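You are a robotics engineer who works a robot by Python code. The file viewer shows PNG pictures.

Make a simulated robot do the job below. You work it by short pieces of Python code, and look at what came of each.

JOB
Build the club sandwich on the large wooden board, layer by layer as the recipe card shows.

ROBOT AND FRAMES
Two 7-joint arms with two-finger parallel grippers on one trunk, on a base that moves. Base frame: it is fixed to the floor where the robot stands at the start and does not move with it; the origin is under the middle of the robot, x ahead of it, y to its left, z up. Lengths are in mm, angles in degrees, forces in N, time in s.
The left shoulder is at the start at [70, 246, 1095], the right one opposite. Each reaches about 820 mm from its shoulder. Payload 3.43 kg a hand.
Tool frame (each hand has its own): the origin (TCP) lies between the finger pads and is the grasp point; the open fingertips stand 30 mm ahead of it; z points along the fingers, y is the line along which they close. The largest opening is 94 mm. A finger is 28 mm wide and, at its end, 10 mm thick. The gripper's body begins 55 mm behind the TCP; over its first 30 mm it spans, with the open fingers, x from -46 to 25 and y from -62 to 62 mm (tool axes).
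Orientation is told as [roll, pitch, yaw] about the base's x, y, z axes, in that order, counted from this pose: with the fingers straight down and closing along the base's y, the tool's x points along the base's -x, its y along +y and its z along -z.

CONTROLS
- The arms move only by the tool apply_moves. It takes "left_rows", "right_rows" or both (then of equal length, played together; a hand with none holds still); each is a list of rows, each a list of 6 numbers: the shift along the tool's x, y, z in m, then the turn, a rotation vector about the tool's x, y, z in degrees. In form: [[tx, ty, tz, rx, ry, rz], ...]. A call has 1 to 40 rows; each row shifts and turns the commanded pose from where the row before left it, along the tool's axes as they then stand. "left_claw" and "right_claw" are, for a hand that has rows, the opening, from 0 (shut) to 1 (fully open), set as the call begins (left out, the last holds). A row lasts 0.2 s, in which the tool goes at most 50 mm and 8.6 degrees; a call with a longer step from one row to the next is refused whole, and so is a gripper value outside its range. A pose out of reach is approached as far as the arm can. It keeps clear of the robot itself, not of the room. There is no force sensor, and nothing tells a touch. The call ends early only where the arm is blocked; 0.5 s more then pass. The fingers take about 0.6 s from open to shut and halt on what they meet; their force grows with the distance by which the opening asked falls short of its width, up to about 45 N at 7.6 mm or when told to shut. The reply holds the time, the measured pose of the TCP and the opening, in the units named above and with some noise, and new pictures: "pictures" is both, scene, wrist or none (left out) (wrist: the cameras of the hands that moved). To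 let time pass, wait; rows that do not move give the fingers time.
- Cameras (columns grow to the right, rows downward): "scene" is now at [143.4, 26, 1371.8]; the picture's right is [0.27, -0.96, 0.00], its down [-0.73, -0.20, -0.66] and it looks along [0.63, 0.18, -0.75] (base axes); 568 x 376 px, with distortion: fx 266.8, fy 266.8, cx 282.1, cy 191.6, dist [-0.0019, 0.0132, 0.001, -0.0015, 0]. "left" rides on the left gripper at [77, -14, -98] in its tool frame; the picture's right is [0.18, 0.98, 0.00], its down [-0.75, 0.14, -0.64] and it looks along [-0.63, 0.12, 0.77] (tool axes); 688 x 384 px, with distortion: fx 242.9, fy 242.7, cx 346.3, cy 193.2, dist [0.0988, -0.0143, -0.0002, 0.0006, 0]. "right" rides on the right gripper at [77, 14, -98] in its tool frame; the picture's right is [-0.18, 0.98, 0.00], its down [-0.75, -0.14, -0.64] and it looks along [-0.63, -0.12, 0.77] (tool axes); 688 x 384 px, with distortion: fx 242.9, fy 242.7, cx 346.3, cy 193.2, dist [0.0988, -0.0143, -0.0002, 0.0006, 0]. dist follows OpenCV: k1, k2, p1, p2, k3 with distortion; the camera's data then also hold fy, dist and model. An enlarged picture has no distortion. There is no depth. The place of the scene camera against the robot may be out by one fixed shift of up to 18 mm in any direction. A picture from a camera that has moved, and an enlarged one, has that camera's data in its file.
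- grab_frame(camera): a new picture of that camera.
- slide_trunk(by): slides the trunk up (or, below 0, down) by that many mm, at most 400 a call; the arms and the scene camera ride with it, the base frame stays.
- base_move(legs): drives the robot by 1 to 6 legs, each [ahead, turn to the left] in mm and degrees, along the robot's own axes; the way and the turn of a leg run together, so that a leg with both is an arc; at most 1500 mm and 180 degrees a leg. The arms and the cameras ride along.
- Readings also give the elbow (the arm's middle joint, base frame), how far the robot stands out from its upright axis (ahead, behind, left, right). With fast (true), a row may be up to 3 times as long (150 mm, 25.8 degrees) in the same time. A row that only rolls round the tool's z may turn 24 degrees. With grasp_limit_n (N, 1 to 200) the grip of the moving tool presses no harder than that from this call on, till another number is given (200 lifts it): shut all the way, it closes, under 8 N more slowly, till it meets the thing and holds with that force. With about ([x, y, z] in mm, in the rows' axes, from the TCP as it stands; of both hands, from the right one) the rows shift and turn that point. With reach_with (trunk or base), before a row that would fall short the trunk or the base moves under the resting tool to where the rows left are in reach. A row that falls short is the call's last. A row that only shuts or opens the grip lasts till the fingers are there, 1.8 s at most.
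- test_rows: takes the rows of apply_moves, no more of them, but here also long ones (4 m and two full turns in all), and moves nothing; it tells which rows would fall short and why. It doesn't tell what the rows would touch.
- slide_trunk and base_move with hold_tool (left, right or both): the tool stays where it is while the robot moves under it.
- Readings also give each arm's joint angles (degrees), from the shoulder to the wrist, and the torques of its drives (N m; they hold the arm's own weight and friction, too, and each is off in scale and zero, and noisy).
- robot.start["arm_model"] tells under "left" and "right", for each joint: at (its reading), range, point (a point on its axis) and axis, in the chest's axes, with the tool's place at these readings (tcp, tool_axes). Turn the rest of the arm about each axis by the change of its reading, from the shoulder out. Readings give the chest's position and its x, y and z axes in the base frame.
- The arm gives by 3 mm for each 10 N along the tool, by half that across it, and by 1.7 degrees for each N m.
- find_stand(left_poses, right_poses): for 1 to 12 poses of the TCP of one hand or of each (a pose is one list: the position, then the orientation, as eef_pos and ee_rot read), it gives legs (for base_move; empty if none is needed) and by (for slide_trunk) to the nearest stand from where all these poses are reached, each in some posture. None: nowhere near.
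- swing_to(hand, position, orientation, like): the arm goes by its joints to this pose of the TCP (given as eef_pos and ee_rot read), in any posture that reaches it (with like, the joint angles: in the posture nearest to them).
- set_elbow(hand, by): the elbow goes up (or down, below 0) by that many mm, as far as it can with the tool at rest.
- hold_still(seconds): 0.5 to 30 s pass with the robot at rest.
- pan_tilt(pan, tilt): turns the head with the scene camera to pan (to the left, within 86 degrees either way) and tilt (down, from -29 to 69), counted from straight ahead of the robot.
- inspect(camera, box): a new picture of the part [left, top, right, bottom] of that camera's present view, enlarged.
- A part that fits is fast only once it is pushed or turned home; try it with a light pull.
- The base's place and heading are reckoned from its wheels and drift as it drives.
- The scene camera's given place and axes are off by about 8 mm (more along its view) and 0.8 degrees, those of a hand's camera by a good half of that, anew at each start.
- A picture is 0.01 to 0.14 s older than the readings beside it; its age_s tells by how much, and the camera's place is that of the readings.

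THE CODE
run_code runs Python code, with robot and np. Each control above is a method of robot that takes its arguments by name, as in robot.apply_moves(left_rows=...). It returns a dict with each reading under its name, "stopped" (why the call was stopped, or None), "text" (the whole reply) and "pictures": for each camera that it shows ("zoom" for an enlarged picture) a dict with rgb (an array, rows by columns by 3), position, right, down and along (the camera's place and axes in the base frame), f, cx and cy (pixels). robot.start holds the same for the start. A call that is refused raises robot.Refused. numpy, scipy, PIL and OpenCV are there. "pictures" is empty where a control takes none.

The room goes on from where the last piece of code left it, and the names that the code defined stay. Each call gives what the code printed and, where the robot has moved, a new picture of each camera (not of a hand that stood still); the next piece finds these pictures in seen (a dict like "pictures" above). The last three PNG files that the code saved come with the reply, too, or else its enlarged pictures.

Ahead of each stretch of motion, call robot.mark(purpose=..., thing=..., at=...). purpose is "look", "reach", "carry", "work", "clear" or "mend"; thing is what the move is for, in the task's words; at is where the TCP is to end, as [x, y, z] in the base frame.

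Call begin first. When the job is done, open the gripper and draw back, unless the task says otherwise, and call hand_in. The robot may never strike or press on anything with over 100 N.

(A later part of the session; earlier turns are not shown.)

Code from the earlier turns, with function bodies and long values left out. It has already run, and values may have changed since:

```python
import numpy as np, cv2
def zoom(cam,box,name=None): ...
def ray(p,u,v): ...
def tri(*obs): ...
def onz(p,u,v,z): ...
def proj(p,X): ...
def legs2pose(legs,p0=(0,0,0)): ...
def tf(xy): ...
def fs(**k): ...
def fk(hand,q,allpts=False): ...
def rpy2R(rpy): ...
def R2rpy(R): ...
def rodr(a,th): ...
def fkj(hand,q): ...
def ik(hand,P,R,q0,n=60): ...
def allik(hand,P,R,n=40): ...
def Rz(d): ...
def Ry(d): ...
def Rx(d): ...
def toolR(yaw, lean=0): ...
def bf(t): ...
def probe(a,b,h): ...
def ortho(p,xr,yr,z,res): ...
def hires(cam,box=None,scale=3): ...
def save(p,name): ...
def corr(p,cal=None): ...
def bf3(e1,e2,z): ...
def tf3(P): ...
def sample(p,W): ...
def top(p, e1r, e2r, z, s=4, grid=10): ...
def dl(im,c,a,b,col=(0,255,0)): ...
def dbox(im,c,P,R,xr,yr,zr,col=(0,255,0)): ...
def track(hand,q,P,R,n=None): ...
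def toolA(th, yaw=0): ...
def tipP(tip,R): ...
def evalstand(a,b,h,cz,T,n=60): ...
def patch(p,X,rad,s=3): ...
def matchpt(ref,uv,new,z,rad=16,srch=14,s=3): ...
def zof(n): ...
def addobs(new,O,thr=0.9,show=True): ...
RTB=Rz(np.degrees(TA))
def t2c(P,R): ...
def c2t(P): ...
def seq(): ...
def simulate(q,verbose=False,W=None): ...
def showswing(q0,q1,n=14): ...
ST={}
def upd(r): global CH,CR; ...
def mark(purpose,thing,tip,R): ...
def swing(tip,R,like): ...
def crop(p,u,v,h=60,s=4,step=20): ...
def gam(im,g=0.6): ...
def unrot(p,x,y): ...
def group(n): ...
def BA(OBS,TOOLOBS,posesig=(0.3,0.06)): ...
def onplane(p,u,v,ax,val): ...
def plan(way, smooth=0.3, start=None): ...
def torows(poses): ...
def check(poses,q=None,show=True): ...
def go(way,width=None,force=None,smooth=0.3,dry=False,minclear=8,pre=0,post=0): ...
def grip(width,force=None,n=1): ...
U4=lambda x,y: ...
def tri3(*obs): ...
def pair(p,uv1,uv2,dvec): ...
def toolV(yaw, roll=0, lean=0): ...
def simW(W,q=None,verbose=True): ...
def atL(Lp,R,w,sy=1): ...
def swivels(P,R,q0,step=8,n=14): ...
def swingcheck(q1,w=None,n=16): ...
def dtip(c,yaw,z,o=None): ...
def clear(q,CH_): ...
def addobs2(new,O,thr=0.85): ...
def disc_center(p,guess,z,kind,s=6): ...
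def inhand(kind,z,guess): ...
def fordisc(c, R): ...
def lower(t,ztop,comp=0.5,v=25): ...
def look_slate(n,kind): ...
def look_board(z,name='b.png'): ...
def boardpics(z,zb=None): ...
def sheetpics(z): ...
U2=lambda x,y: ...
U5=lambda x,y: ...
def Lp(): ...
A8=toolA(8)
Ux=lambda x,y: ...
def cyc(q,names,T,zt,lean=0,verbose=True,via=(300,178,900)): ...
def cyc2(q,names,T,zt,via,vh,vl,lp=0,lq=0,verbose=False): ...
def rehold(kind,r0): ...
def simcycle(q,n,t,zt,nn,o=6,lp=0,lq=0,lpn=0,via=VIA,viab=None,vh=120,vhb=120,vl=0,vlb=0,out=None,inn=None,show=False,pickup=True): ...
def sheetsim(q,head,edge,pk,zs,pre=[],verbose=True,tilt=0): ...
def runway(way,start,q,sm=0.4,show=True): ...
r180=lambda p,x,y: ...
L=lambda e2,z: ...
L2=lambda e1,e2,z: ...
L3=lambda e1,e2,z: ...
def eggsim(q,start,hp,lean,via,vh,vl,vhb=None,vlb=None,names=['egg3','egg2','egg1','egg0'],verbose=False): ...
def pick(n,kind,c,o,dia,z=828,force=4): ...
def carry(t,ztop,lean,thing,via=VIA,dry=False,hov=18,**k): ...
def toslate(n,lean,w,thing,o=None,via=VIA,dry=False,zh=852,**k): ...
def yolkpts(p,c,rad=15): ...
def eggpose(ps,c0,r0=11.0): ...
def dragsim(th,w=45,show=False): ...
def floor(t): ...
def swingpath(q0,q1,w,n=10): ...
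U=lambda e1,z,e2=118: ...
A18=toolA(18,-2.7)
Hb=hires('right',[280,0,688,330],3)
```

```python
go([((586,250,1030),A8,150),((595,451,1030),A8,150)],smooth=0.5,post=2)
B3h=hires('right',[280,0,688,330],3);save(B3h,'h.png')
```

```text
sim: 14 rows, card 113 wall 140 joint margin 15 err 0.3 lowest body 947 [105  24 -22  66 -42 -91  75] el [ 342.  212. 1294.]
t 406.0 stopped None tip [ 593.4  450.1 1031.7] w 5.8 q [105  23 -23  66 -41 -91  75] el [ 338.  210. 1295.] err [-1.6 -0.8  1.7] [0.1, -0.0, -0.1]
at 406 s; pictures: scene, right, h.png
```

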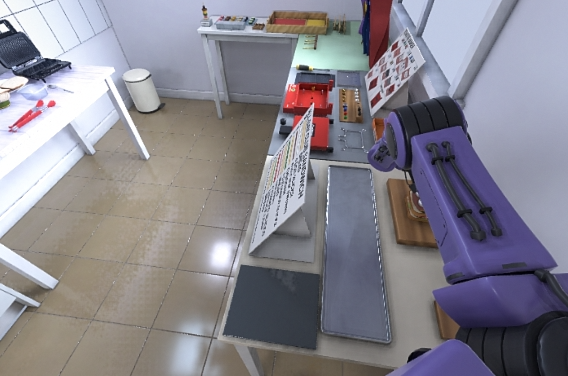

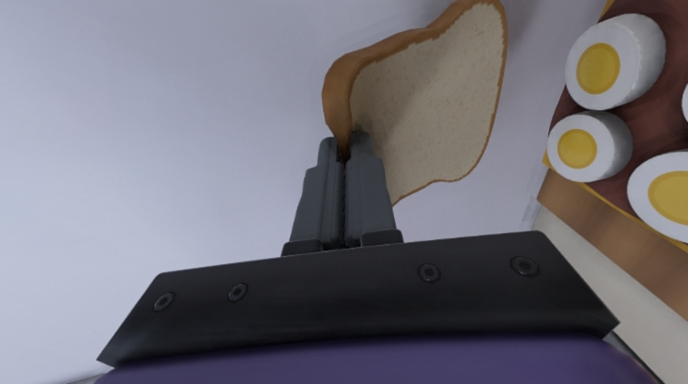

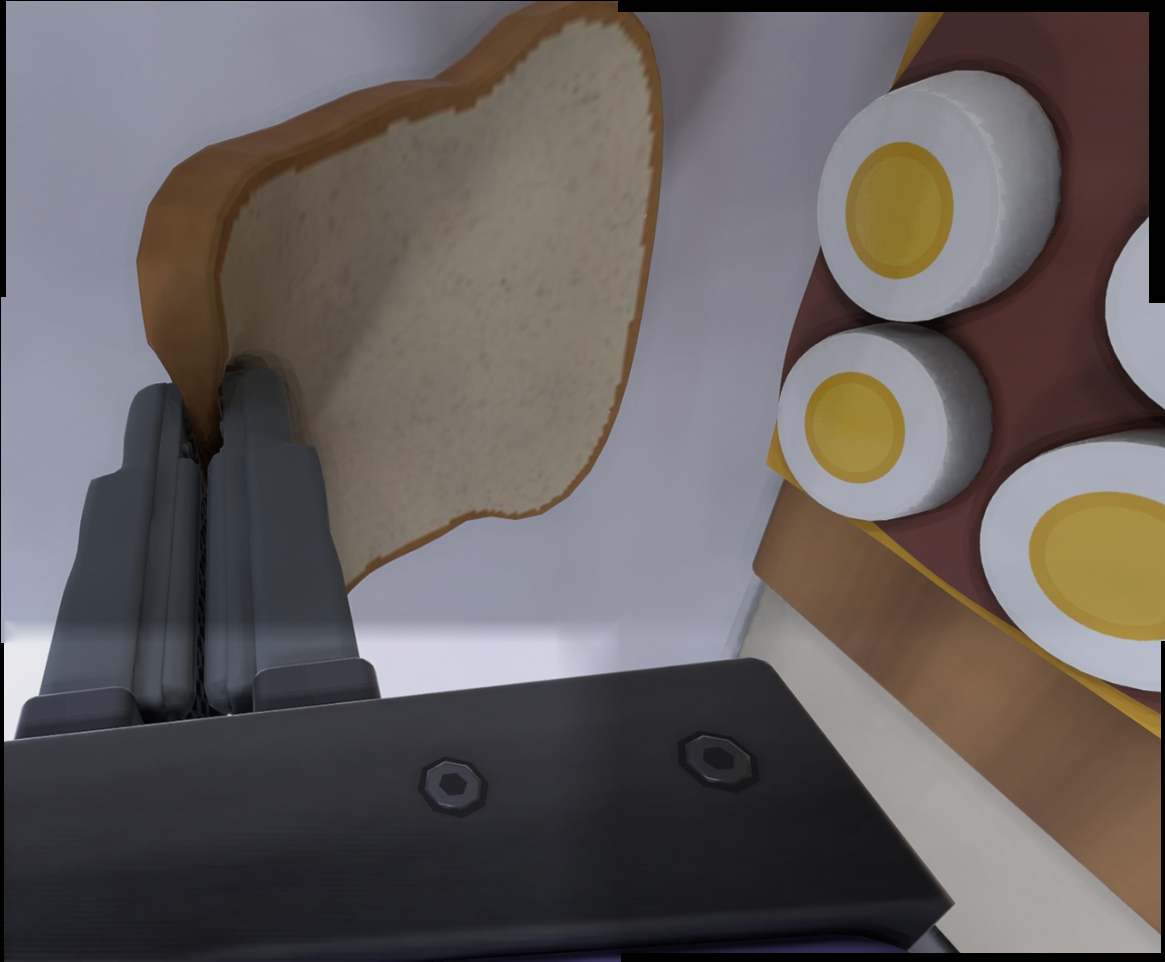

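```python
cont=[(470,100),(520,45),(590,8),(640,20),(662,100),(655,220),(632,350),(605,440),(560,500),(515,518),(472,514)]
for e1 in (604,610,616):
    print(e1,[tuple(np.round(onplane(B3h,*uv,0,e1)[1:]).astype(int).tolist()) for uv in cont])
print('egg2',eggpose([B3h],np.array([585,432,908.])))
print('egg1',eggpose([B3h],np.array([580,472,907.])))
for uv in [(818,205),(779,420)]: print('egg far edge',np.round(onplane(B3h,*uv,2,907),1))
print(ST['P']+30*ST['R'][:,2])
```

```text
604 [(403, 977), (397, 970), (394, 958), (397, 950), (410, 944), (430, 941), (456, 941), (478, 943), (493, 952), (495, 963), (491, 974)]
610 [(404, 975), (398, 967), (395, 955), (398, 946), (411, 940), (433, 937), (460, 936), (483, 939), (498, 948), (500, 960), (496, 971)]
616 [(405, 972), (399, 964), (396, 952), (399, 942), (413, 936), (435, 933), (464, 932), (487, 935), (503, 945), (506, 956), (501, 968)]
egg2 (array([585.3, 431. , 911.3]), 'tilt 9.7', array([4.7, 8.6]), array([ 0.,  0., 11.]))
egg1 (array([580.4, 470.9, 908.3]), 'tilt 0.5', array([ 0.3, -0.4]), array([ 0.,  0., 11.]))
egg far edge [605.4 435.3 907. ]
egg far edge [597.9 478.9 907. ]
[ 593.4  450.1 1031.7]
at 406 s; pictures: none, as the robot has not moved
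```

```python
go([((595,452,1003),A8,55),((594,452,996),A8,40),((570,452,987),toolA(11),50),((545,452,968),toolA(17),50)])
B3h2=hires('right',[280,0,688,330],3);save(B3h2,'h.png')
```

```text
sim: 11 rows, card 111 wall 140 joint margin 46 err 0.1 lowest body 945 [ 99  23 -16  60 -36 -90  74] el [ 331.  213. 1268.]
t 408.8 stopped None tip [544.1 452.7 967.3] w 5.8 q [100  23 -16  60 -36 -90  74] el [ 330.  215. 1268.] err [-0.9  0.7 -0.7] [-0.0, -0.0, -0.0]
at 409 s; pictures: scene, right, h.png
```

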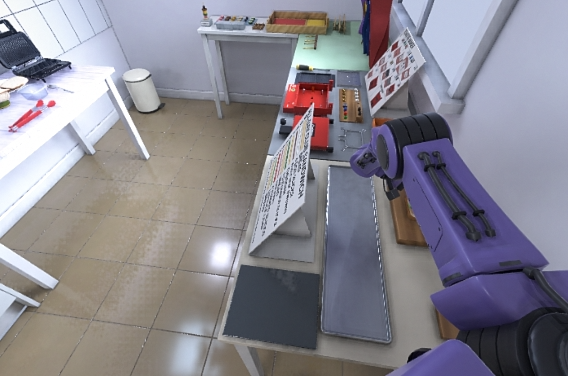

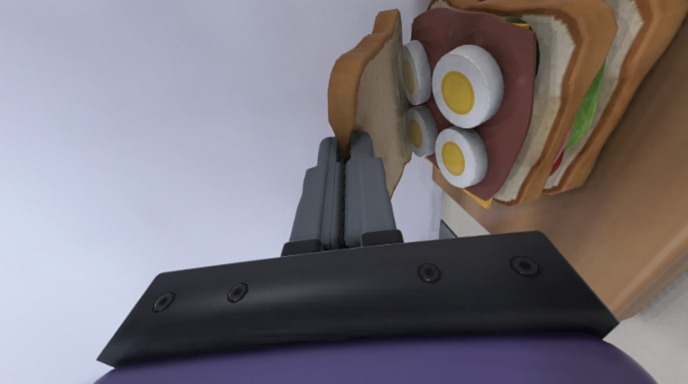

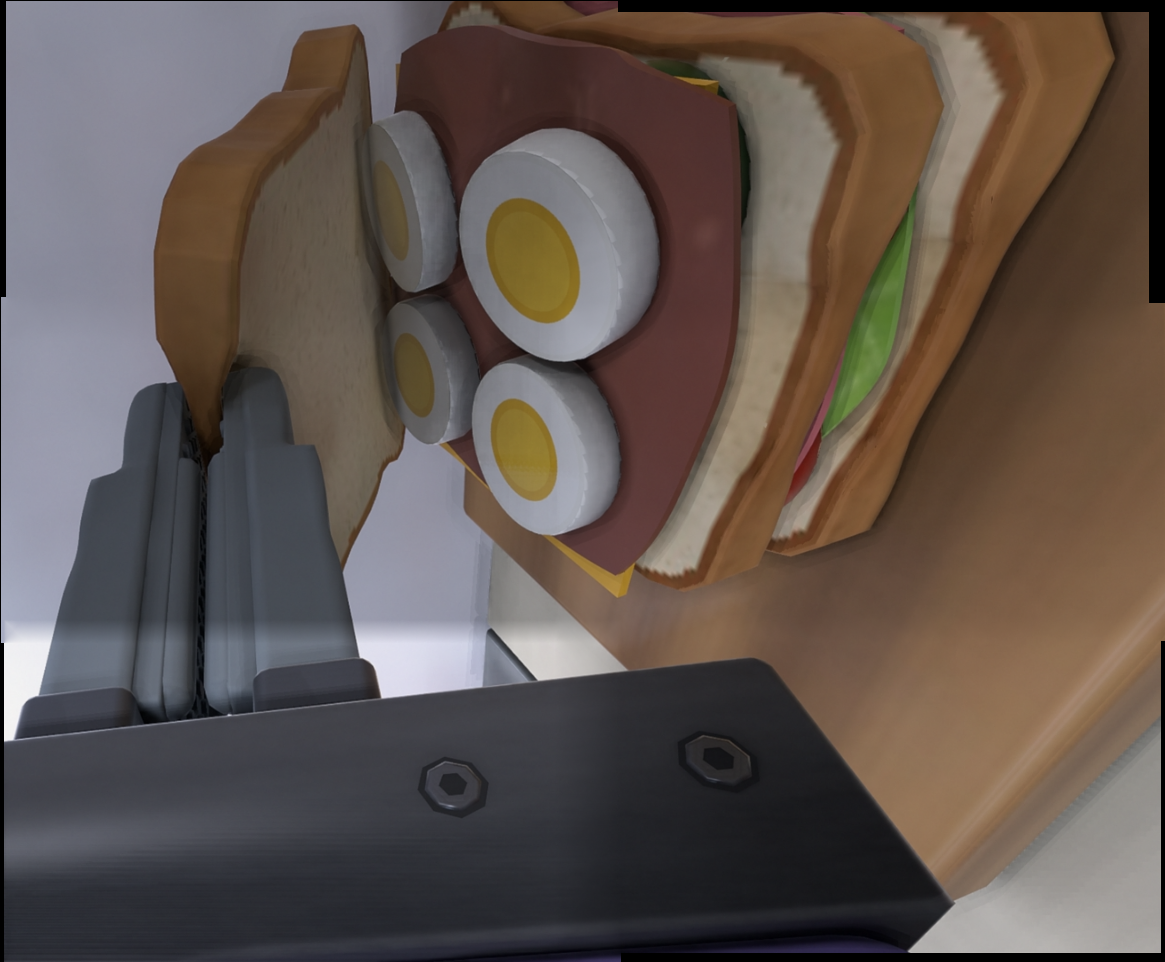

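```python
for c0 in [(532.5,429.5,909),(533.5,470,907.5)]: print(eggpose([B3h2],np.array(c0,float)))
print('yolk2',np.round(onplane(B3h2,391,210,2,909.5),1),'yolk1',np.round(onplane(B3h2,414,375,2,907.5),1))
for e in (395,397,399): print('lobe',np.round(onplane(B3h2,357,26,1,e),1))
go([((529,452,954),toolA(21),45),((517,452,941),toolA(25),45)])
B3h3=hires('right',[280,0,688,330],3);save(B3h3,'h.png')
```

```text
(array([531.2, 429.2, 911. ]), 'tilt 12.2', array([-6.9, 10.1]), array([-0.,  0., 11.]))
(array([533.7, 469.7, 907. ]), 'tilt 0.4', array([-0.3, -0.4]), array([ 0.,  0., 11.]))
yolk2 [584.3 431.2 909.5] yolk1 [578.  470.8 907.5]
lobe [583.1 395.  916.3]
lobe [603.5 397.  906.8]
lobe [623.9 399.  897.2]
sim: 6 rows, card 99 wall 181 joint margin 46 err 0.0 lowest body 932 [100  24 -11  59 -35 -86  72] el [ 333.  213. 1269.]
t 410.4 stopped None tip [516.7 452.7 941. ] w 5.8 q [100  23 -12  59 -35 -86  72] el [ 331.  214. 1268.] err [-0.3  0.7 -0.1] [0.2, -0.1, -0.1]
at 410 s; pictures: scene, right, h.png
```

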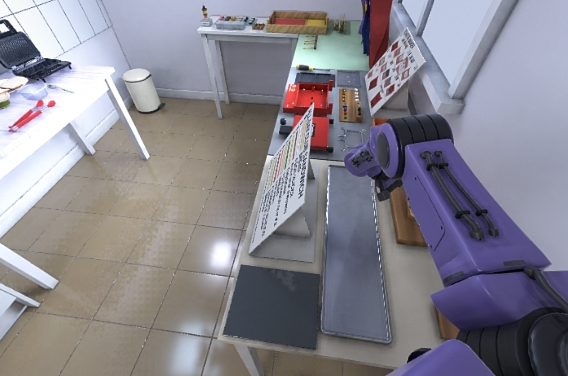

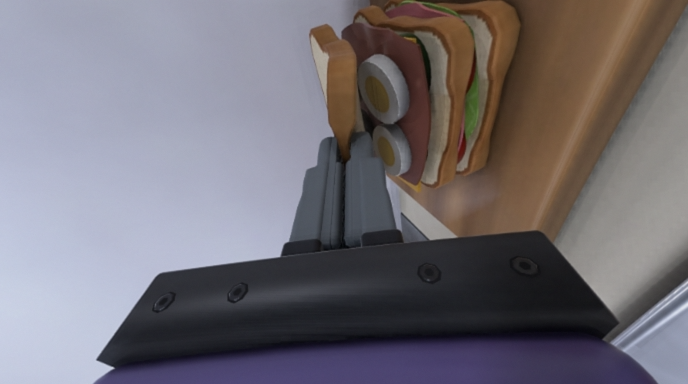

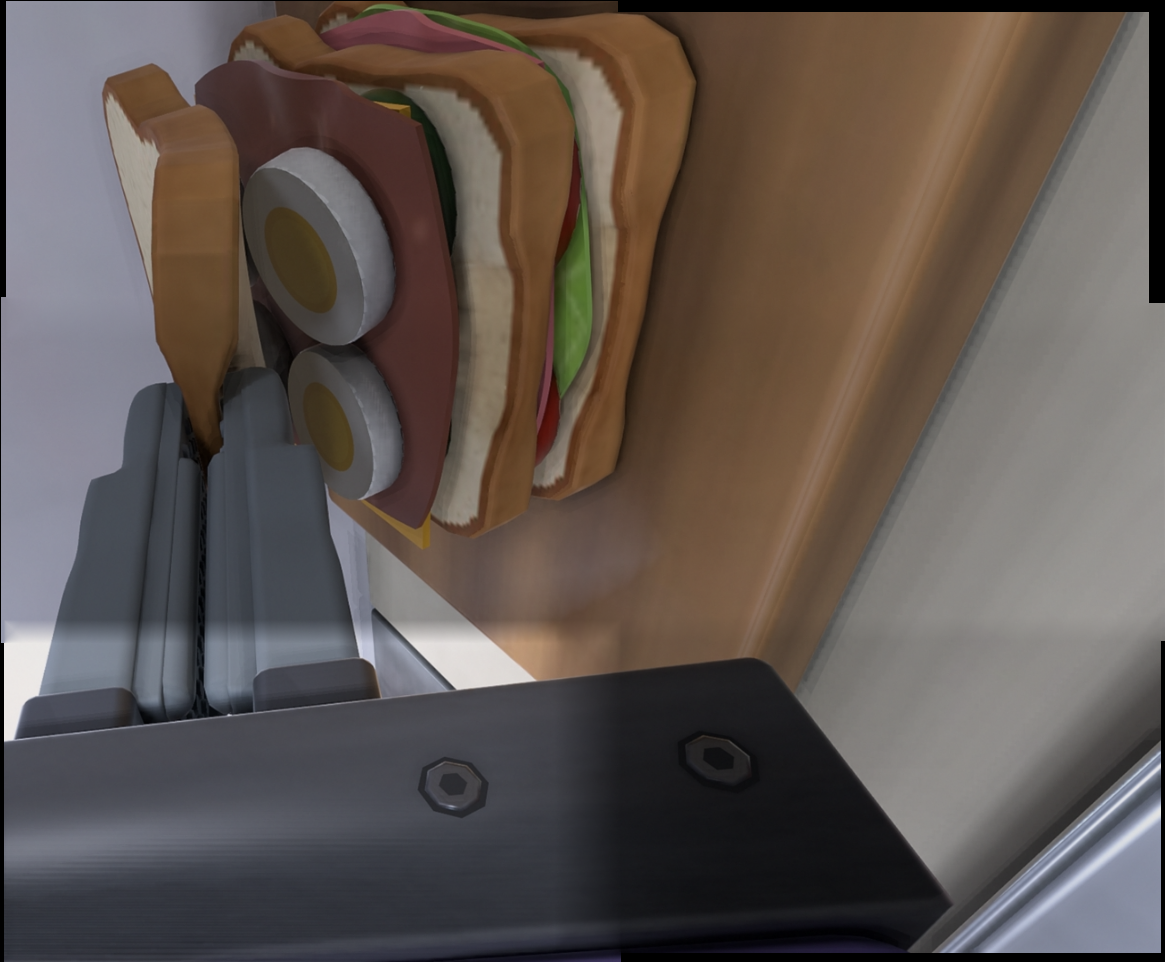

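```python
print('b3',np.round(onplane(B3h3,107,78,2,923.5),1),np.round(onplane(B3h3,152,64,2,910.5),1),'b2',np.round(onplane(B3h3,243,28,2,886.5),1),np.round(onplane(B3h3,284,15,2,873.5),1))
way=[(atL((505,452,922.5),toolA(43),40),toolA(43),60),(atL((496,452,922.5),toolA(57),40),toolA(57),60),(atL((474,448,937),toolA(68),40),toolA(68),70)]
mark('clear','top slice of bread',way[-1][0],way[-1][1])
go(way,width=40,pre=2)
Hx=hires('right',[180,0,480,240],3);save(Hx,'h.png');save(top(Hx,(480,640),(370,530),922,4),'b.png')
Hs=hires('scene',[398,170,462,230],6);save(cv2.resize(Hs['rgb'],None,fx=2,fy=2,interpolation=cv2.INTER_CUBIC),'c.png')
```

```text
b3 [591.7 395.1 923.5] [595.9 395.2 910.5] b2 [593.8 392.9 886.5] [596.6 392.8 873.5]
sim: 8 rows, card 99 wall 142 joint margin 40 err 0.1 lowest body 935 [130  46  -8  75 -38 -65  49] el [ 461.  190. 1357.]
t 413.1 stopped None tip [490.8 447.8 944.4] w 39.7 q [130  47  -6  76 -40 -66  50] el [ 463.  190. 1360.] err [-1.7 -0.2 -0.1] [0.0, -0.1, 0.1]
at 413 s; pictures: scene, right, h.png, b.png, c.png
```

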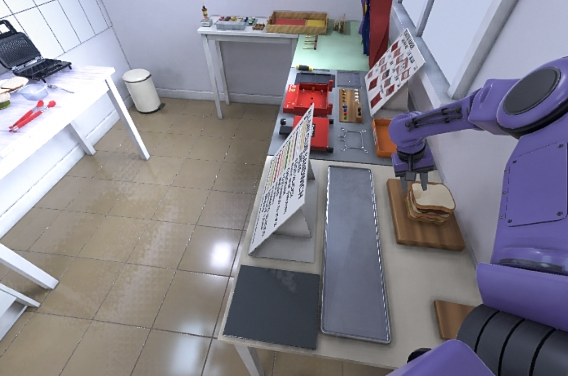

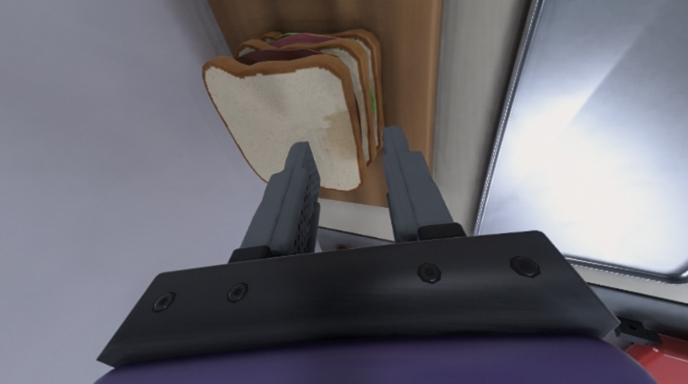

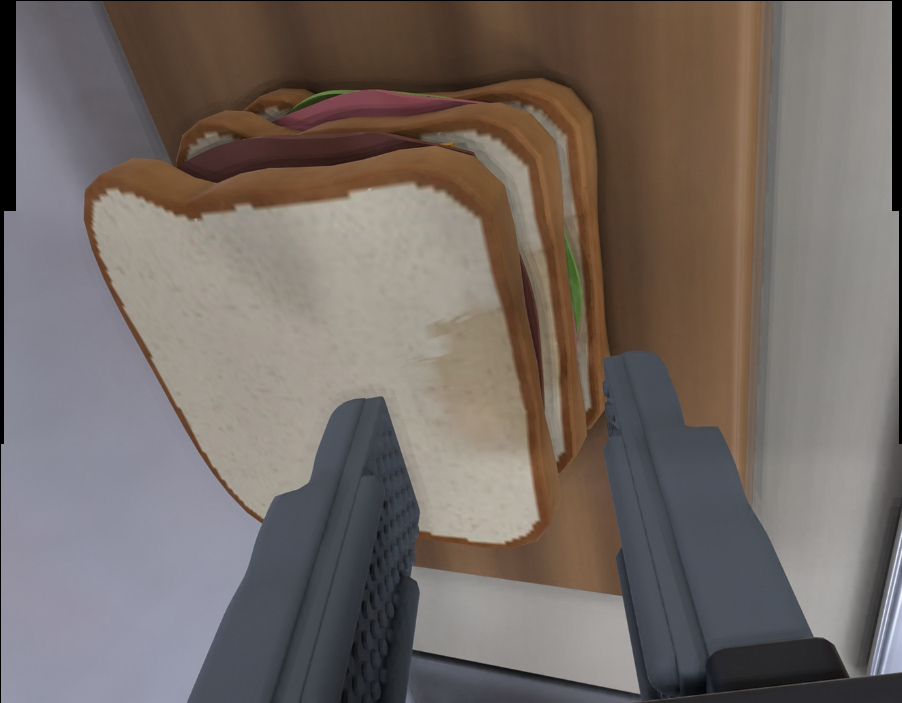

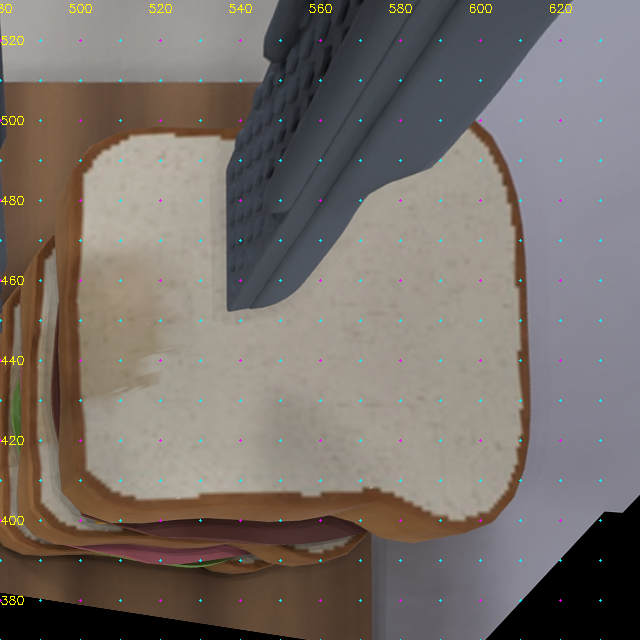

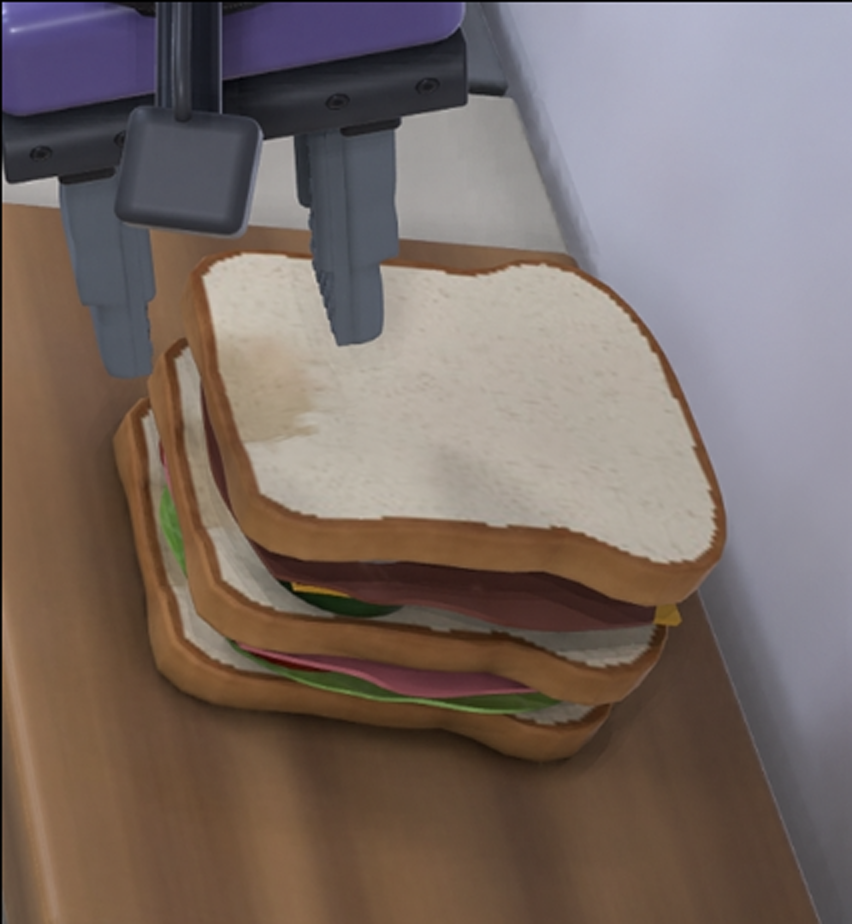

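```python
TopH,TopS=Hx,Hs
for h_,s_ in [((196,219),(575,527)),((415,186),(310,516)),((482,220),(257,486)),((537,520),(205,272)),((110,193),(662,556))]:
    print(tri3((Hx,*h_),(Hs,s_[0]/2,s_[1]/2)))
Re=toolA(68)
mark('clear','club sandwich',(395,410,1010),Re)
go([((455,440,968),Re,120),((395,410,1010),Re,150)],width=94,smooth=0.4)
Hx=hires('right',[120,0,420,230],3);save(Hx,'h.png')
Hs=hires('scene',[398,170,462,230],6);save(cv2.resize(Hs['rgb'],None,fx=2,fy=2,interpolation=cv2.INTER_CUBIC),'c.png')
l=robot.grab_frame(camera='left')['pictures']['left'];save(l,'l.png');print(tf3(np.array(l['position'])),RTB.T@np.array(l['along']))
```

```text
(array([570.3, 407.7, 924.1]), [0.0, 0.0])
(array([511.4, 405.5, 922.2]), [2.1, 2.1])
(array([499.6, 412.9, 922.1]), [1.3, 1.3])
(array([502.5, 490.6, 917.1]), [1.1, 1.1])
(array([587.3, 399.1, 927.5]), [0.9, 0.9])
sim: 7 rows, card 121 wall 140 joint margin 29 err 0.3 lowest body 999 [141  36  -6  89 -33 -72  62] el [ 428.  168. 1416.]
t 415.1 stopped None tip [ 395.   412.4 1012. ] w 93.6 q [141  35  -6  88 -32 -72  61] el [ 424.  167. 1416.] err [0.  2.3 2. ] [0.1, -0.1, 0.2]
[-396.5  -21.4 1425.1] [ 0.6 -0.2 -0.8]
at 415 s; pictures: scene, right, h.png, c.png, l.png
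```

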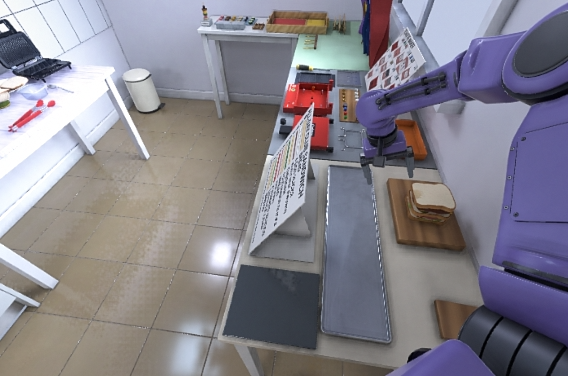

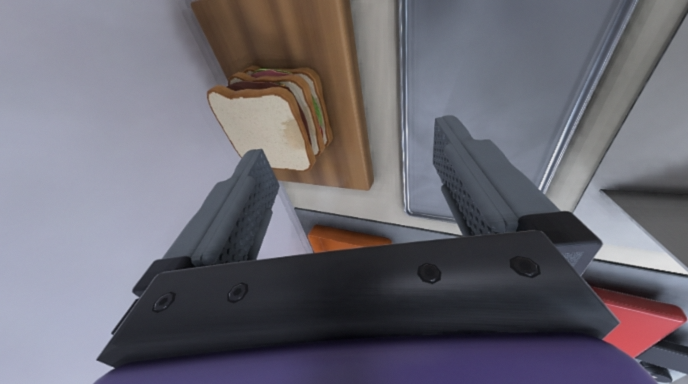

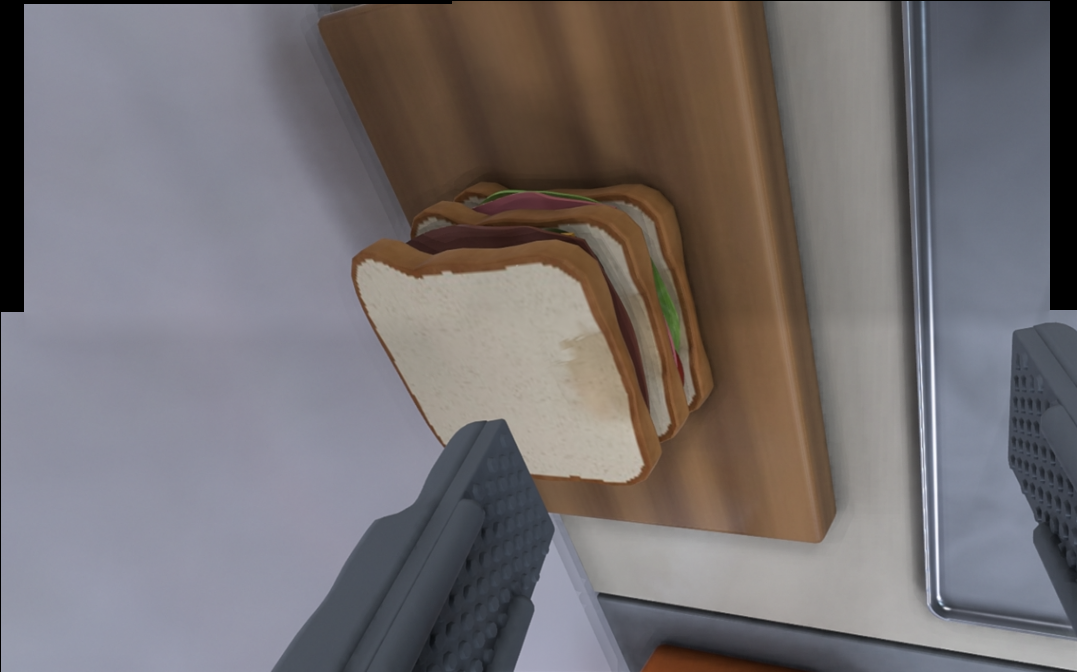

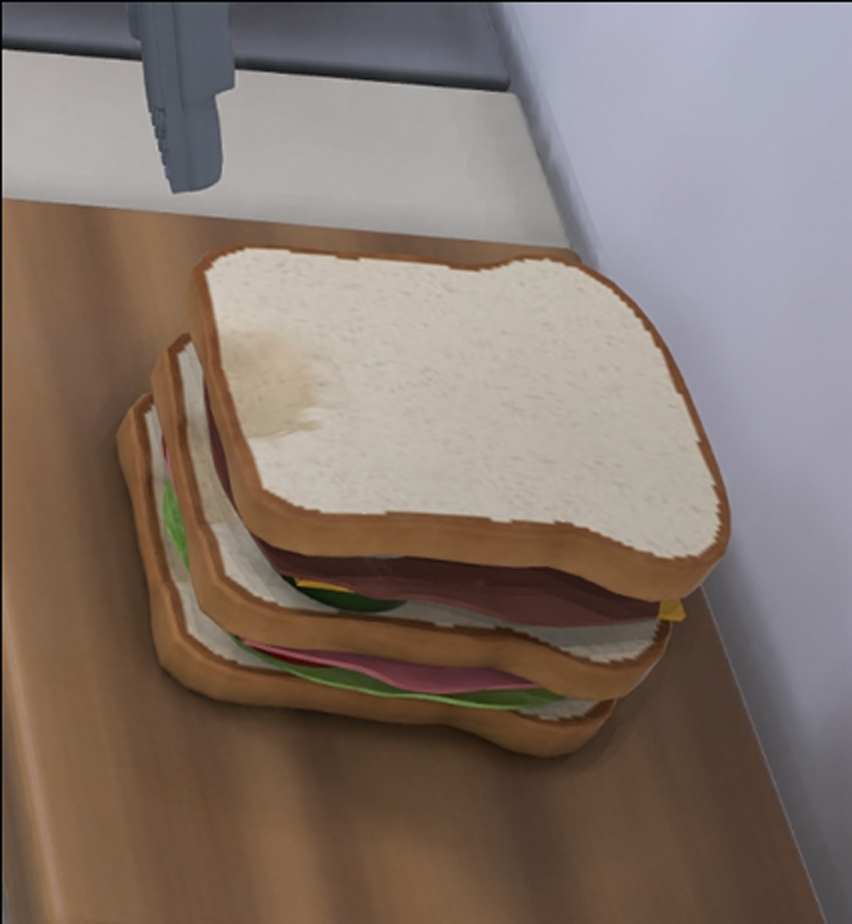

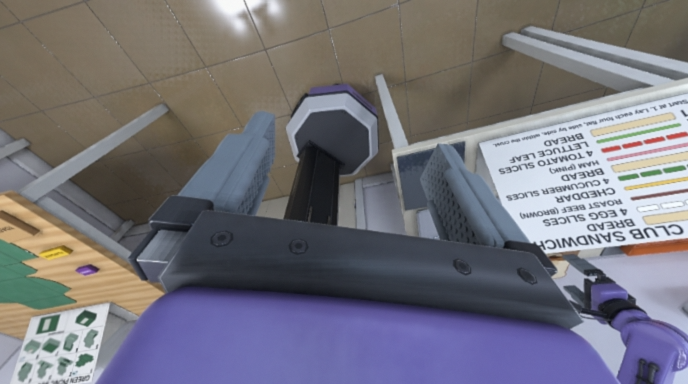

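```python
Lc=hires('left',[470,90,688,260],4);save(np.rot90(Lc['rgb'],2).copy(),'a.png')
SB=hires('scene',[420,285,500,350],6);save(top(SB,(490,680),(40,200),835.5,4),'b.png')
Hx2=hires('right',[195,60,345,185],6)
# heights of the top slice by matching the two views
def hmap(pa,pb,c,r=9):
    best=[]
    for z in np.arange(912,934,0.5):
        a=cv2.cvtColor(top(pa,(c[0]-r,c[0]+r),(c[1]-r,c[1]+r),z,4,0),cv2.COLOR_RGB2GRAY).astype('f4');b=cv2.cvtColor(top(pb,(c[0]-r,c[0]+r),(c[1]-r,c[1]+r),z,4,0),cv2.COLOR_RGB2GRAY).astype('f4')
        a=cv2.GaussianBlur(a,(0,0),1.5);b=cv2.GaussianBlur(b,(0,0),1.5)
        best.append((np.corrcoef(a.ravel(),b.ravel())[0,1],z))
    return tuple(np.round(max(best),2))
for c in [(506,413),(506,488),(573,409),(600,406),(608,450),(518,440)]: print(c,hmap(Hx2,Hs,c),hmap(TopH,Hs,c))
S=hires('scene',None,2);save(S,'s.png')
```

```text
(506, 413) (np.float64(0.92), np.float64(921.0)) (np.float64(0.75), np.float64(917.5))
(506, 488) (np.float64(0.98), np.float64(919.0)) (np.float64(0.85), np.float64(926.5))
(573, 409) (np.float64(0.98), np.float64(925.0)) (np.float64(0.89), np.float64(922.0))
(600, 406) (np.float64(0.88), np.float64(923.5)) (np.float64(0.84), np.float64(926.5))
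(608, 450) (np.float64(0.99), np.float64(920.5)) (np.float64(0.96), np.float64(926.0))
(518, 440) (np.float64(0.93), np.float64(919.5)) (np.float64(0.76), np.float64(919.0))
at 415 s; pictures: a.png, b.png, s.png
```

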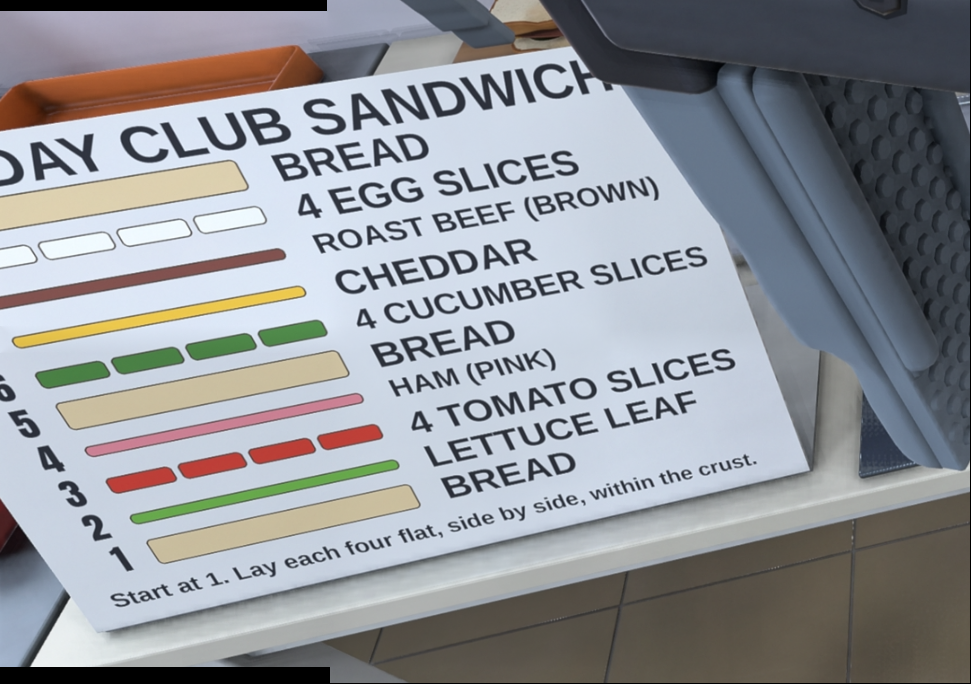

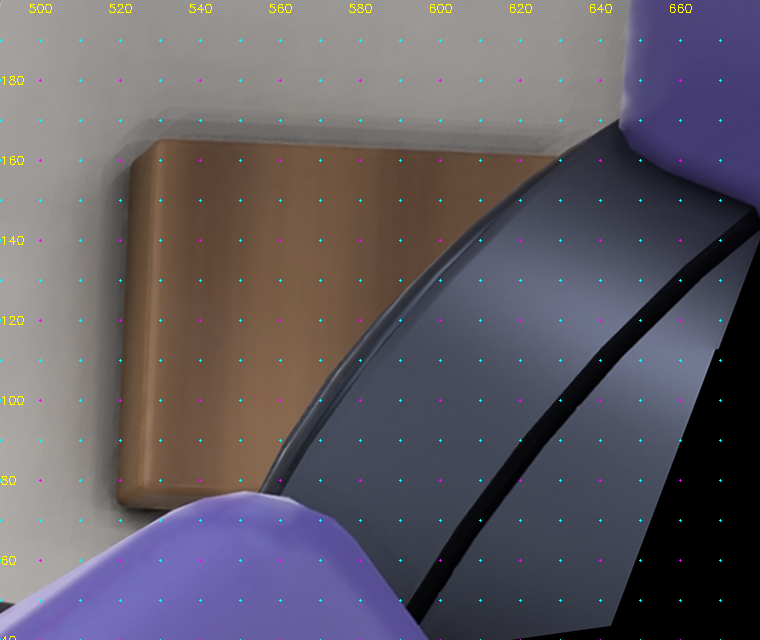

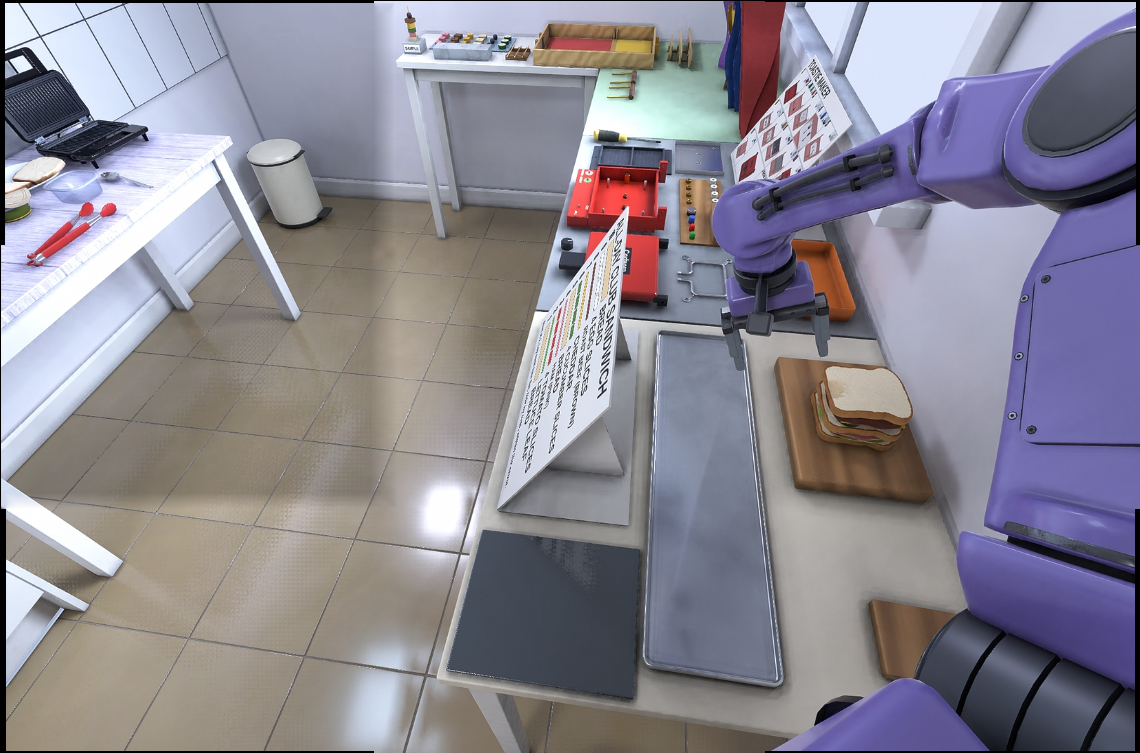

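```python
a=top(Hs,(480,640),(370,530),922,4)
r=robot.hold_still(seconds=3);print(r['t'],r['right_grip_width'],r['left_grip_width'])
Hs2=hires('scene',[398,170,462,230],6);save(np.hstack([a,top(Hs2,(480,640),(370,530),922,4)]),'b.png')
```

```text
418.1 93.6 94.0
at 418 s; pictures: scene, b.png
```

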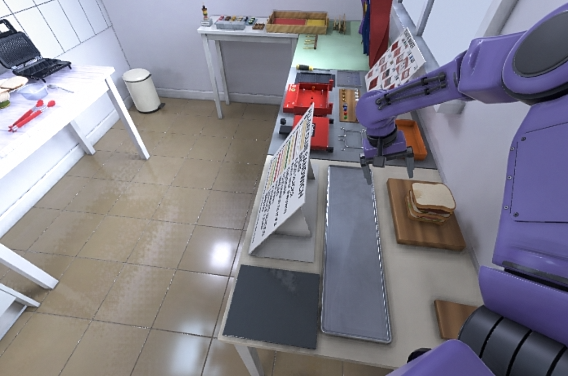

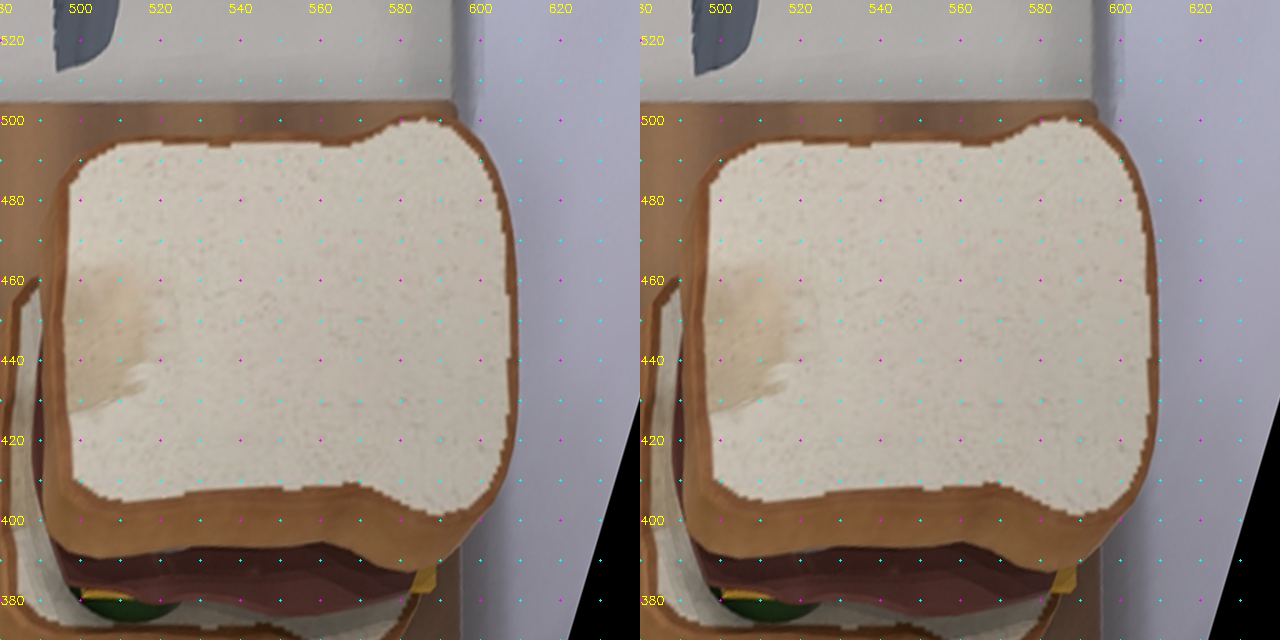

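Request:
hand_in()

```text
Handed in.
```

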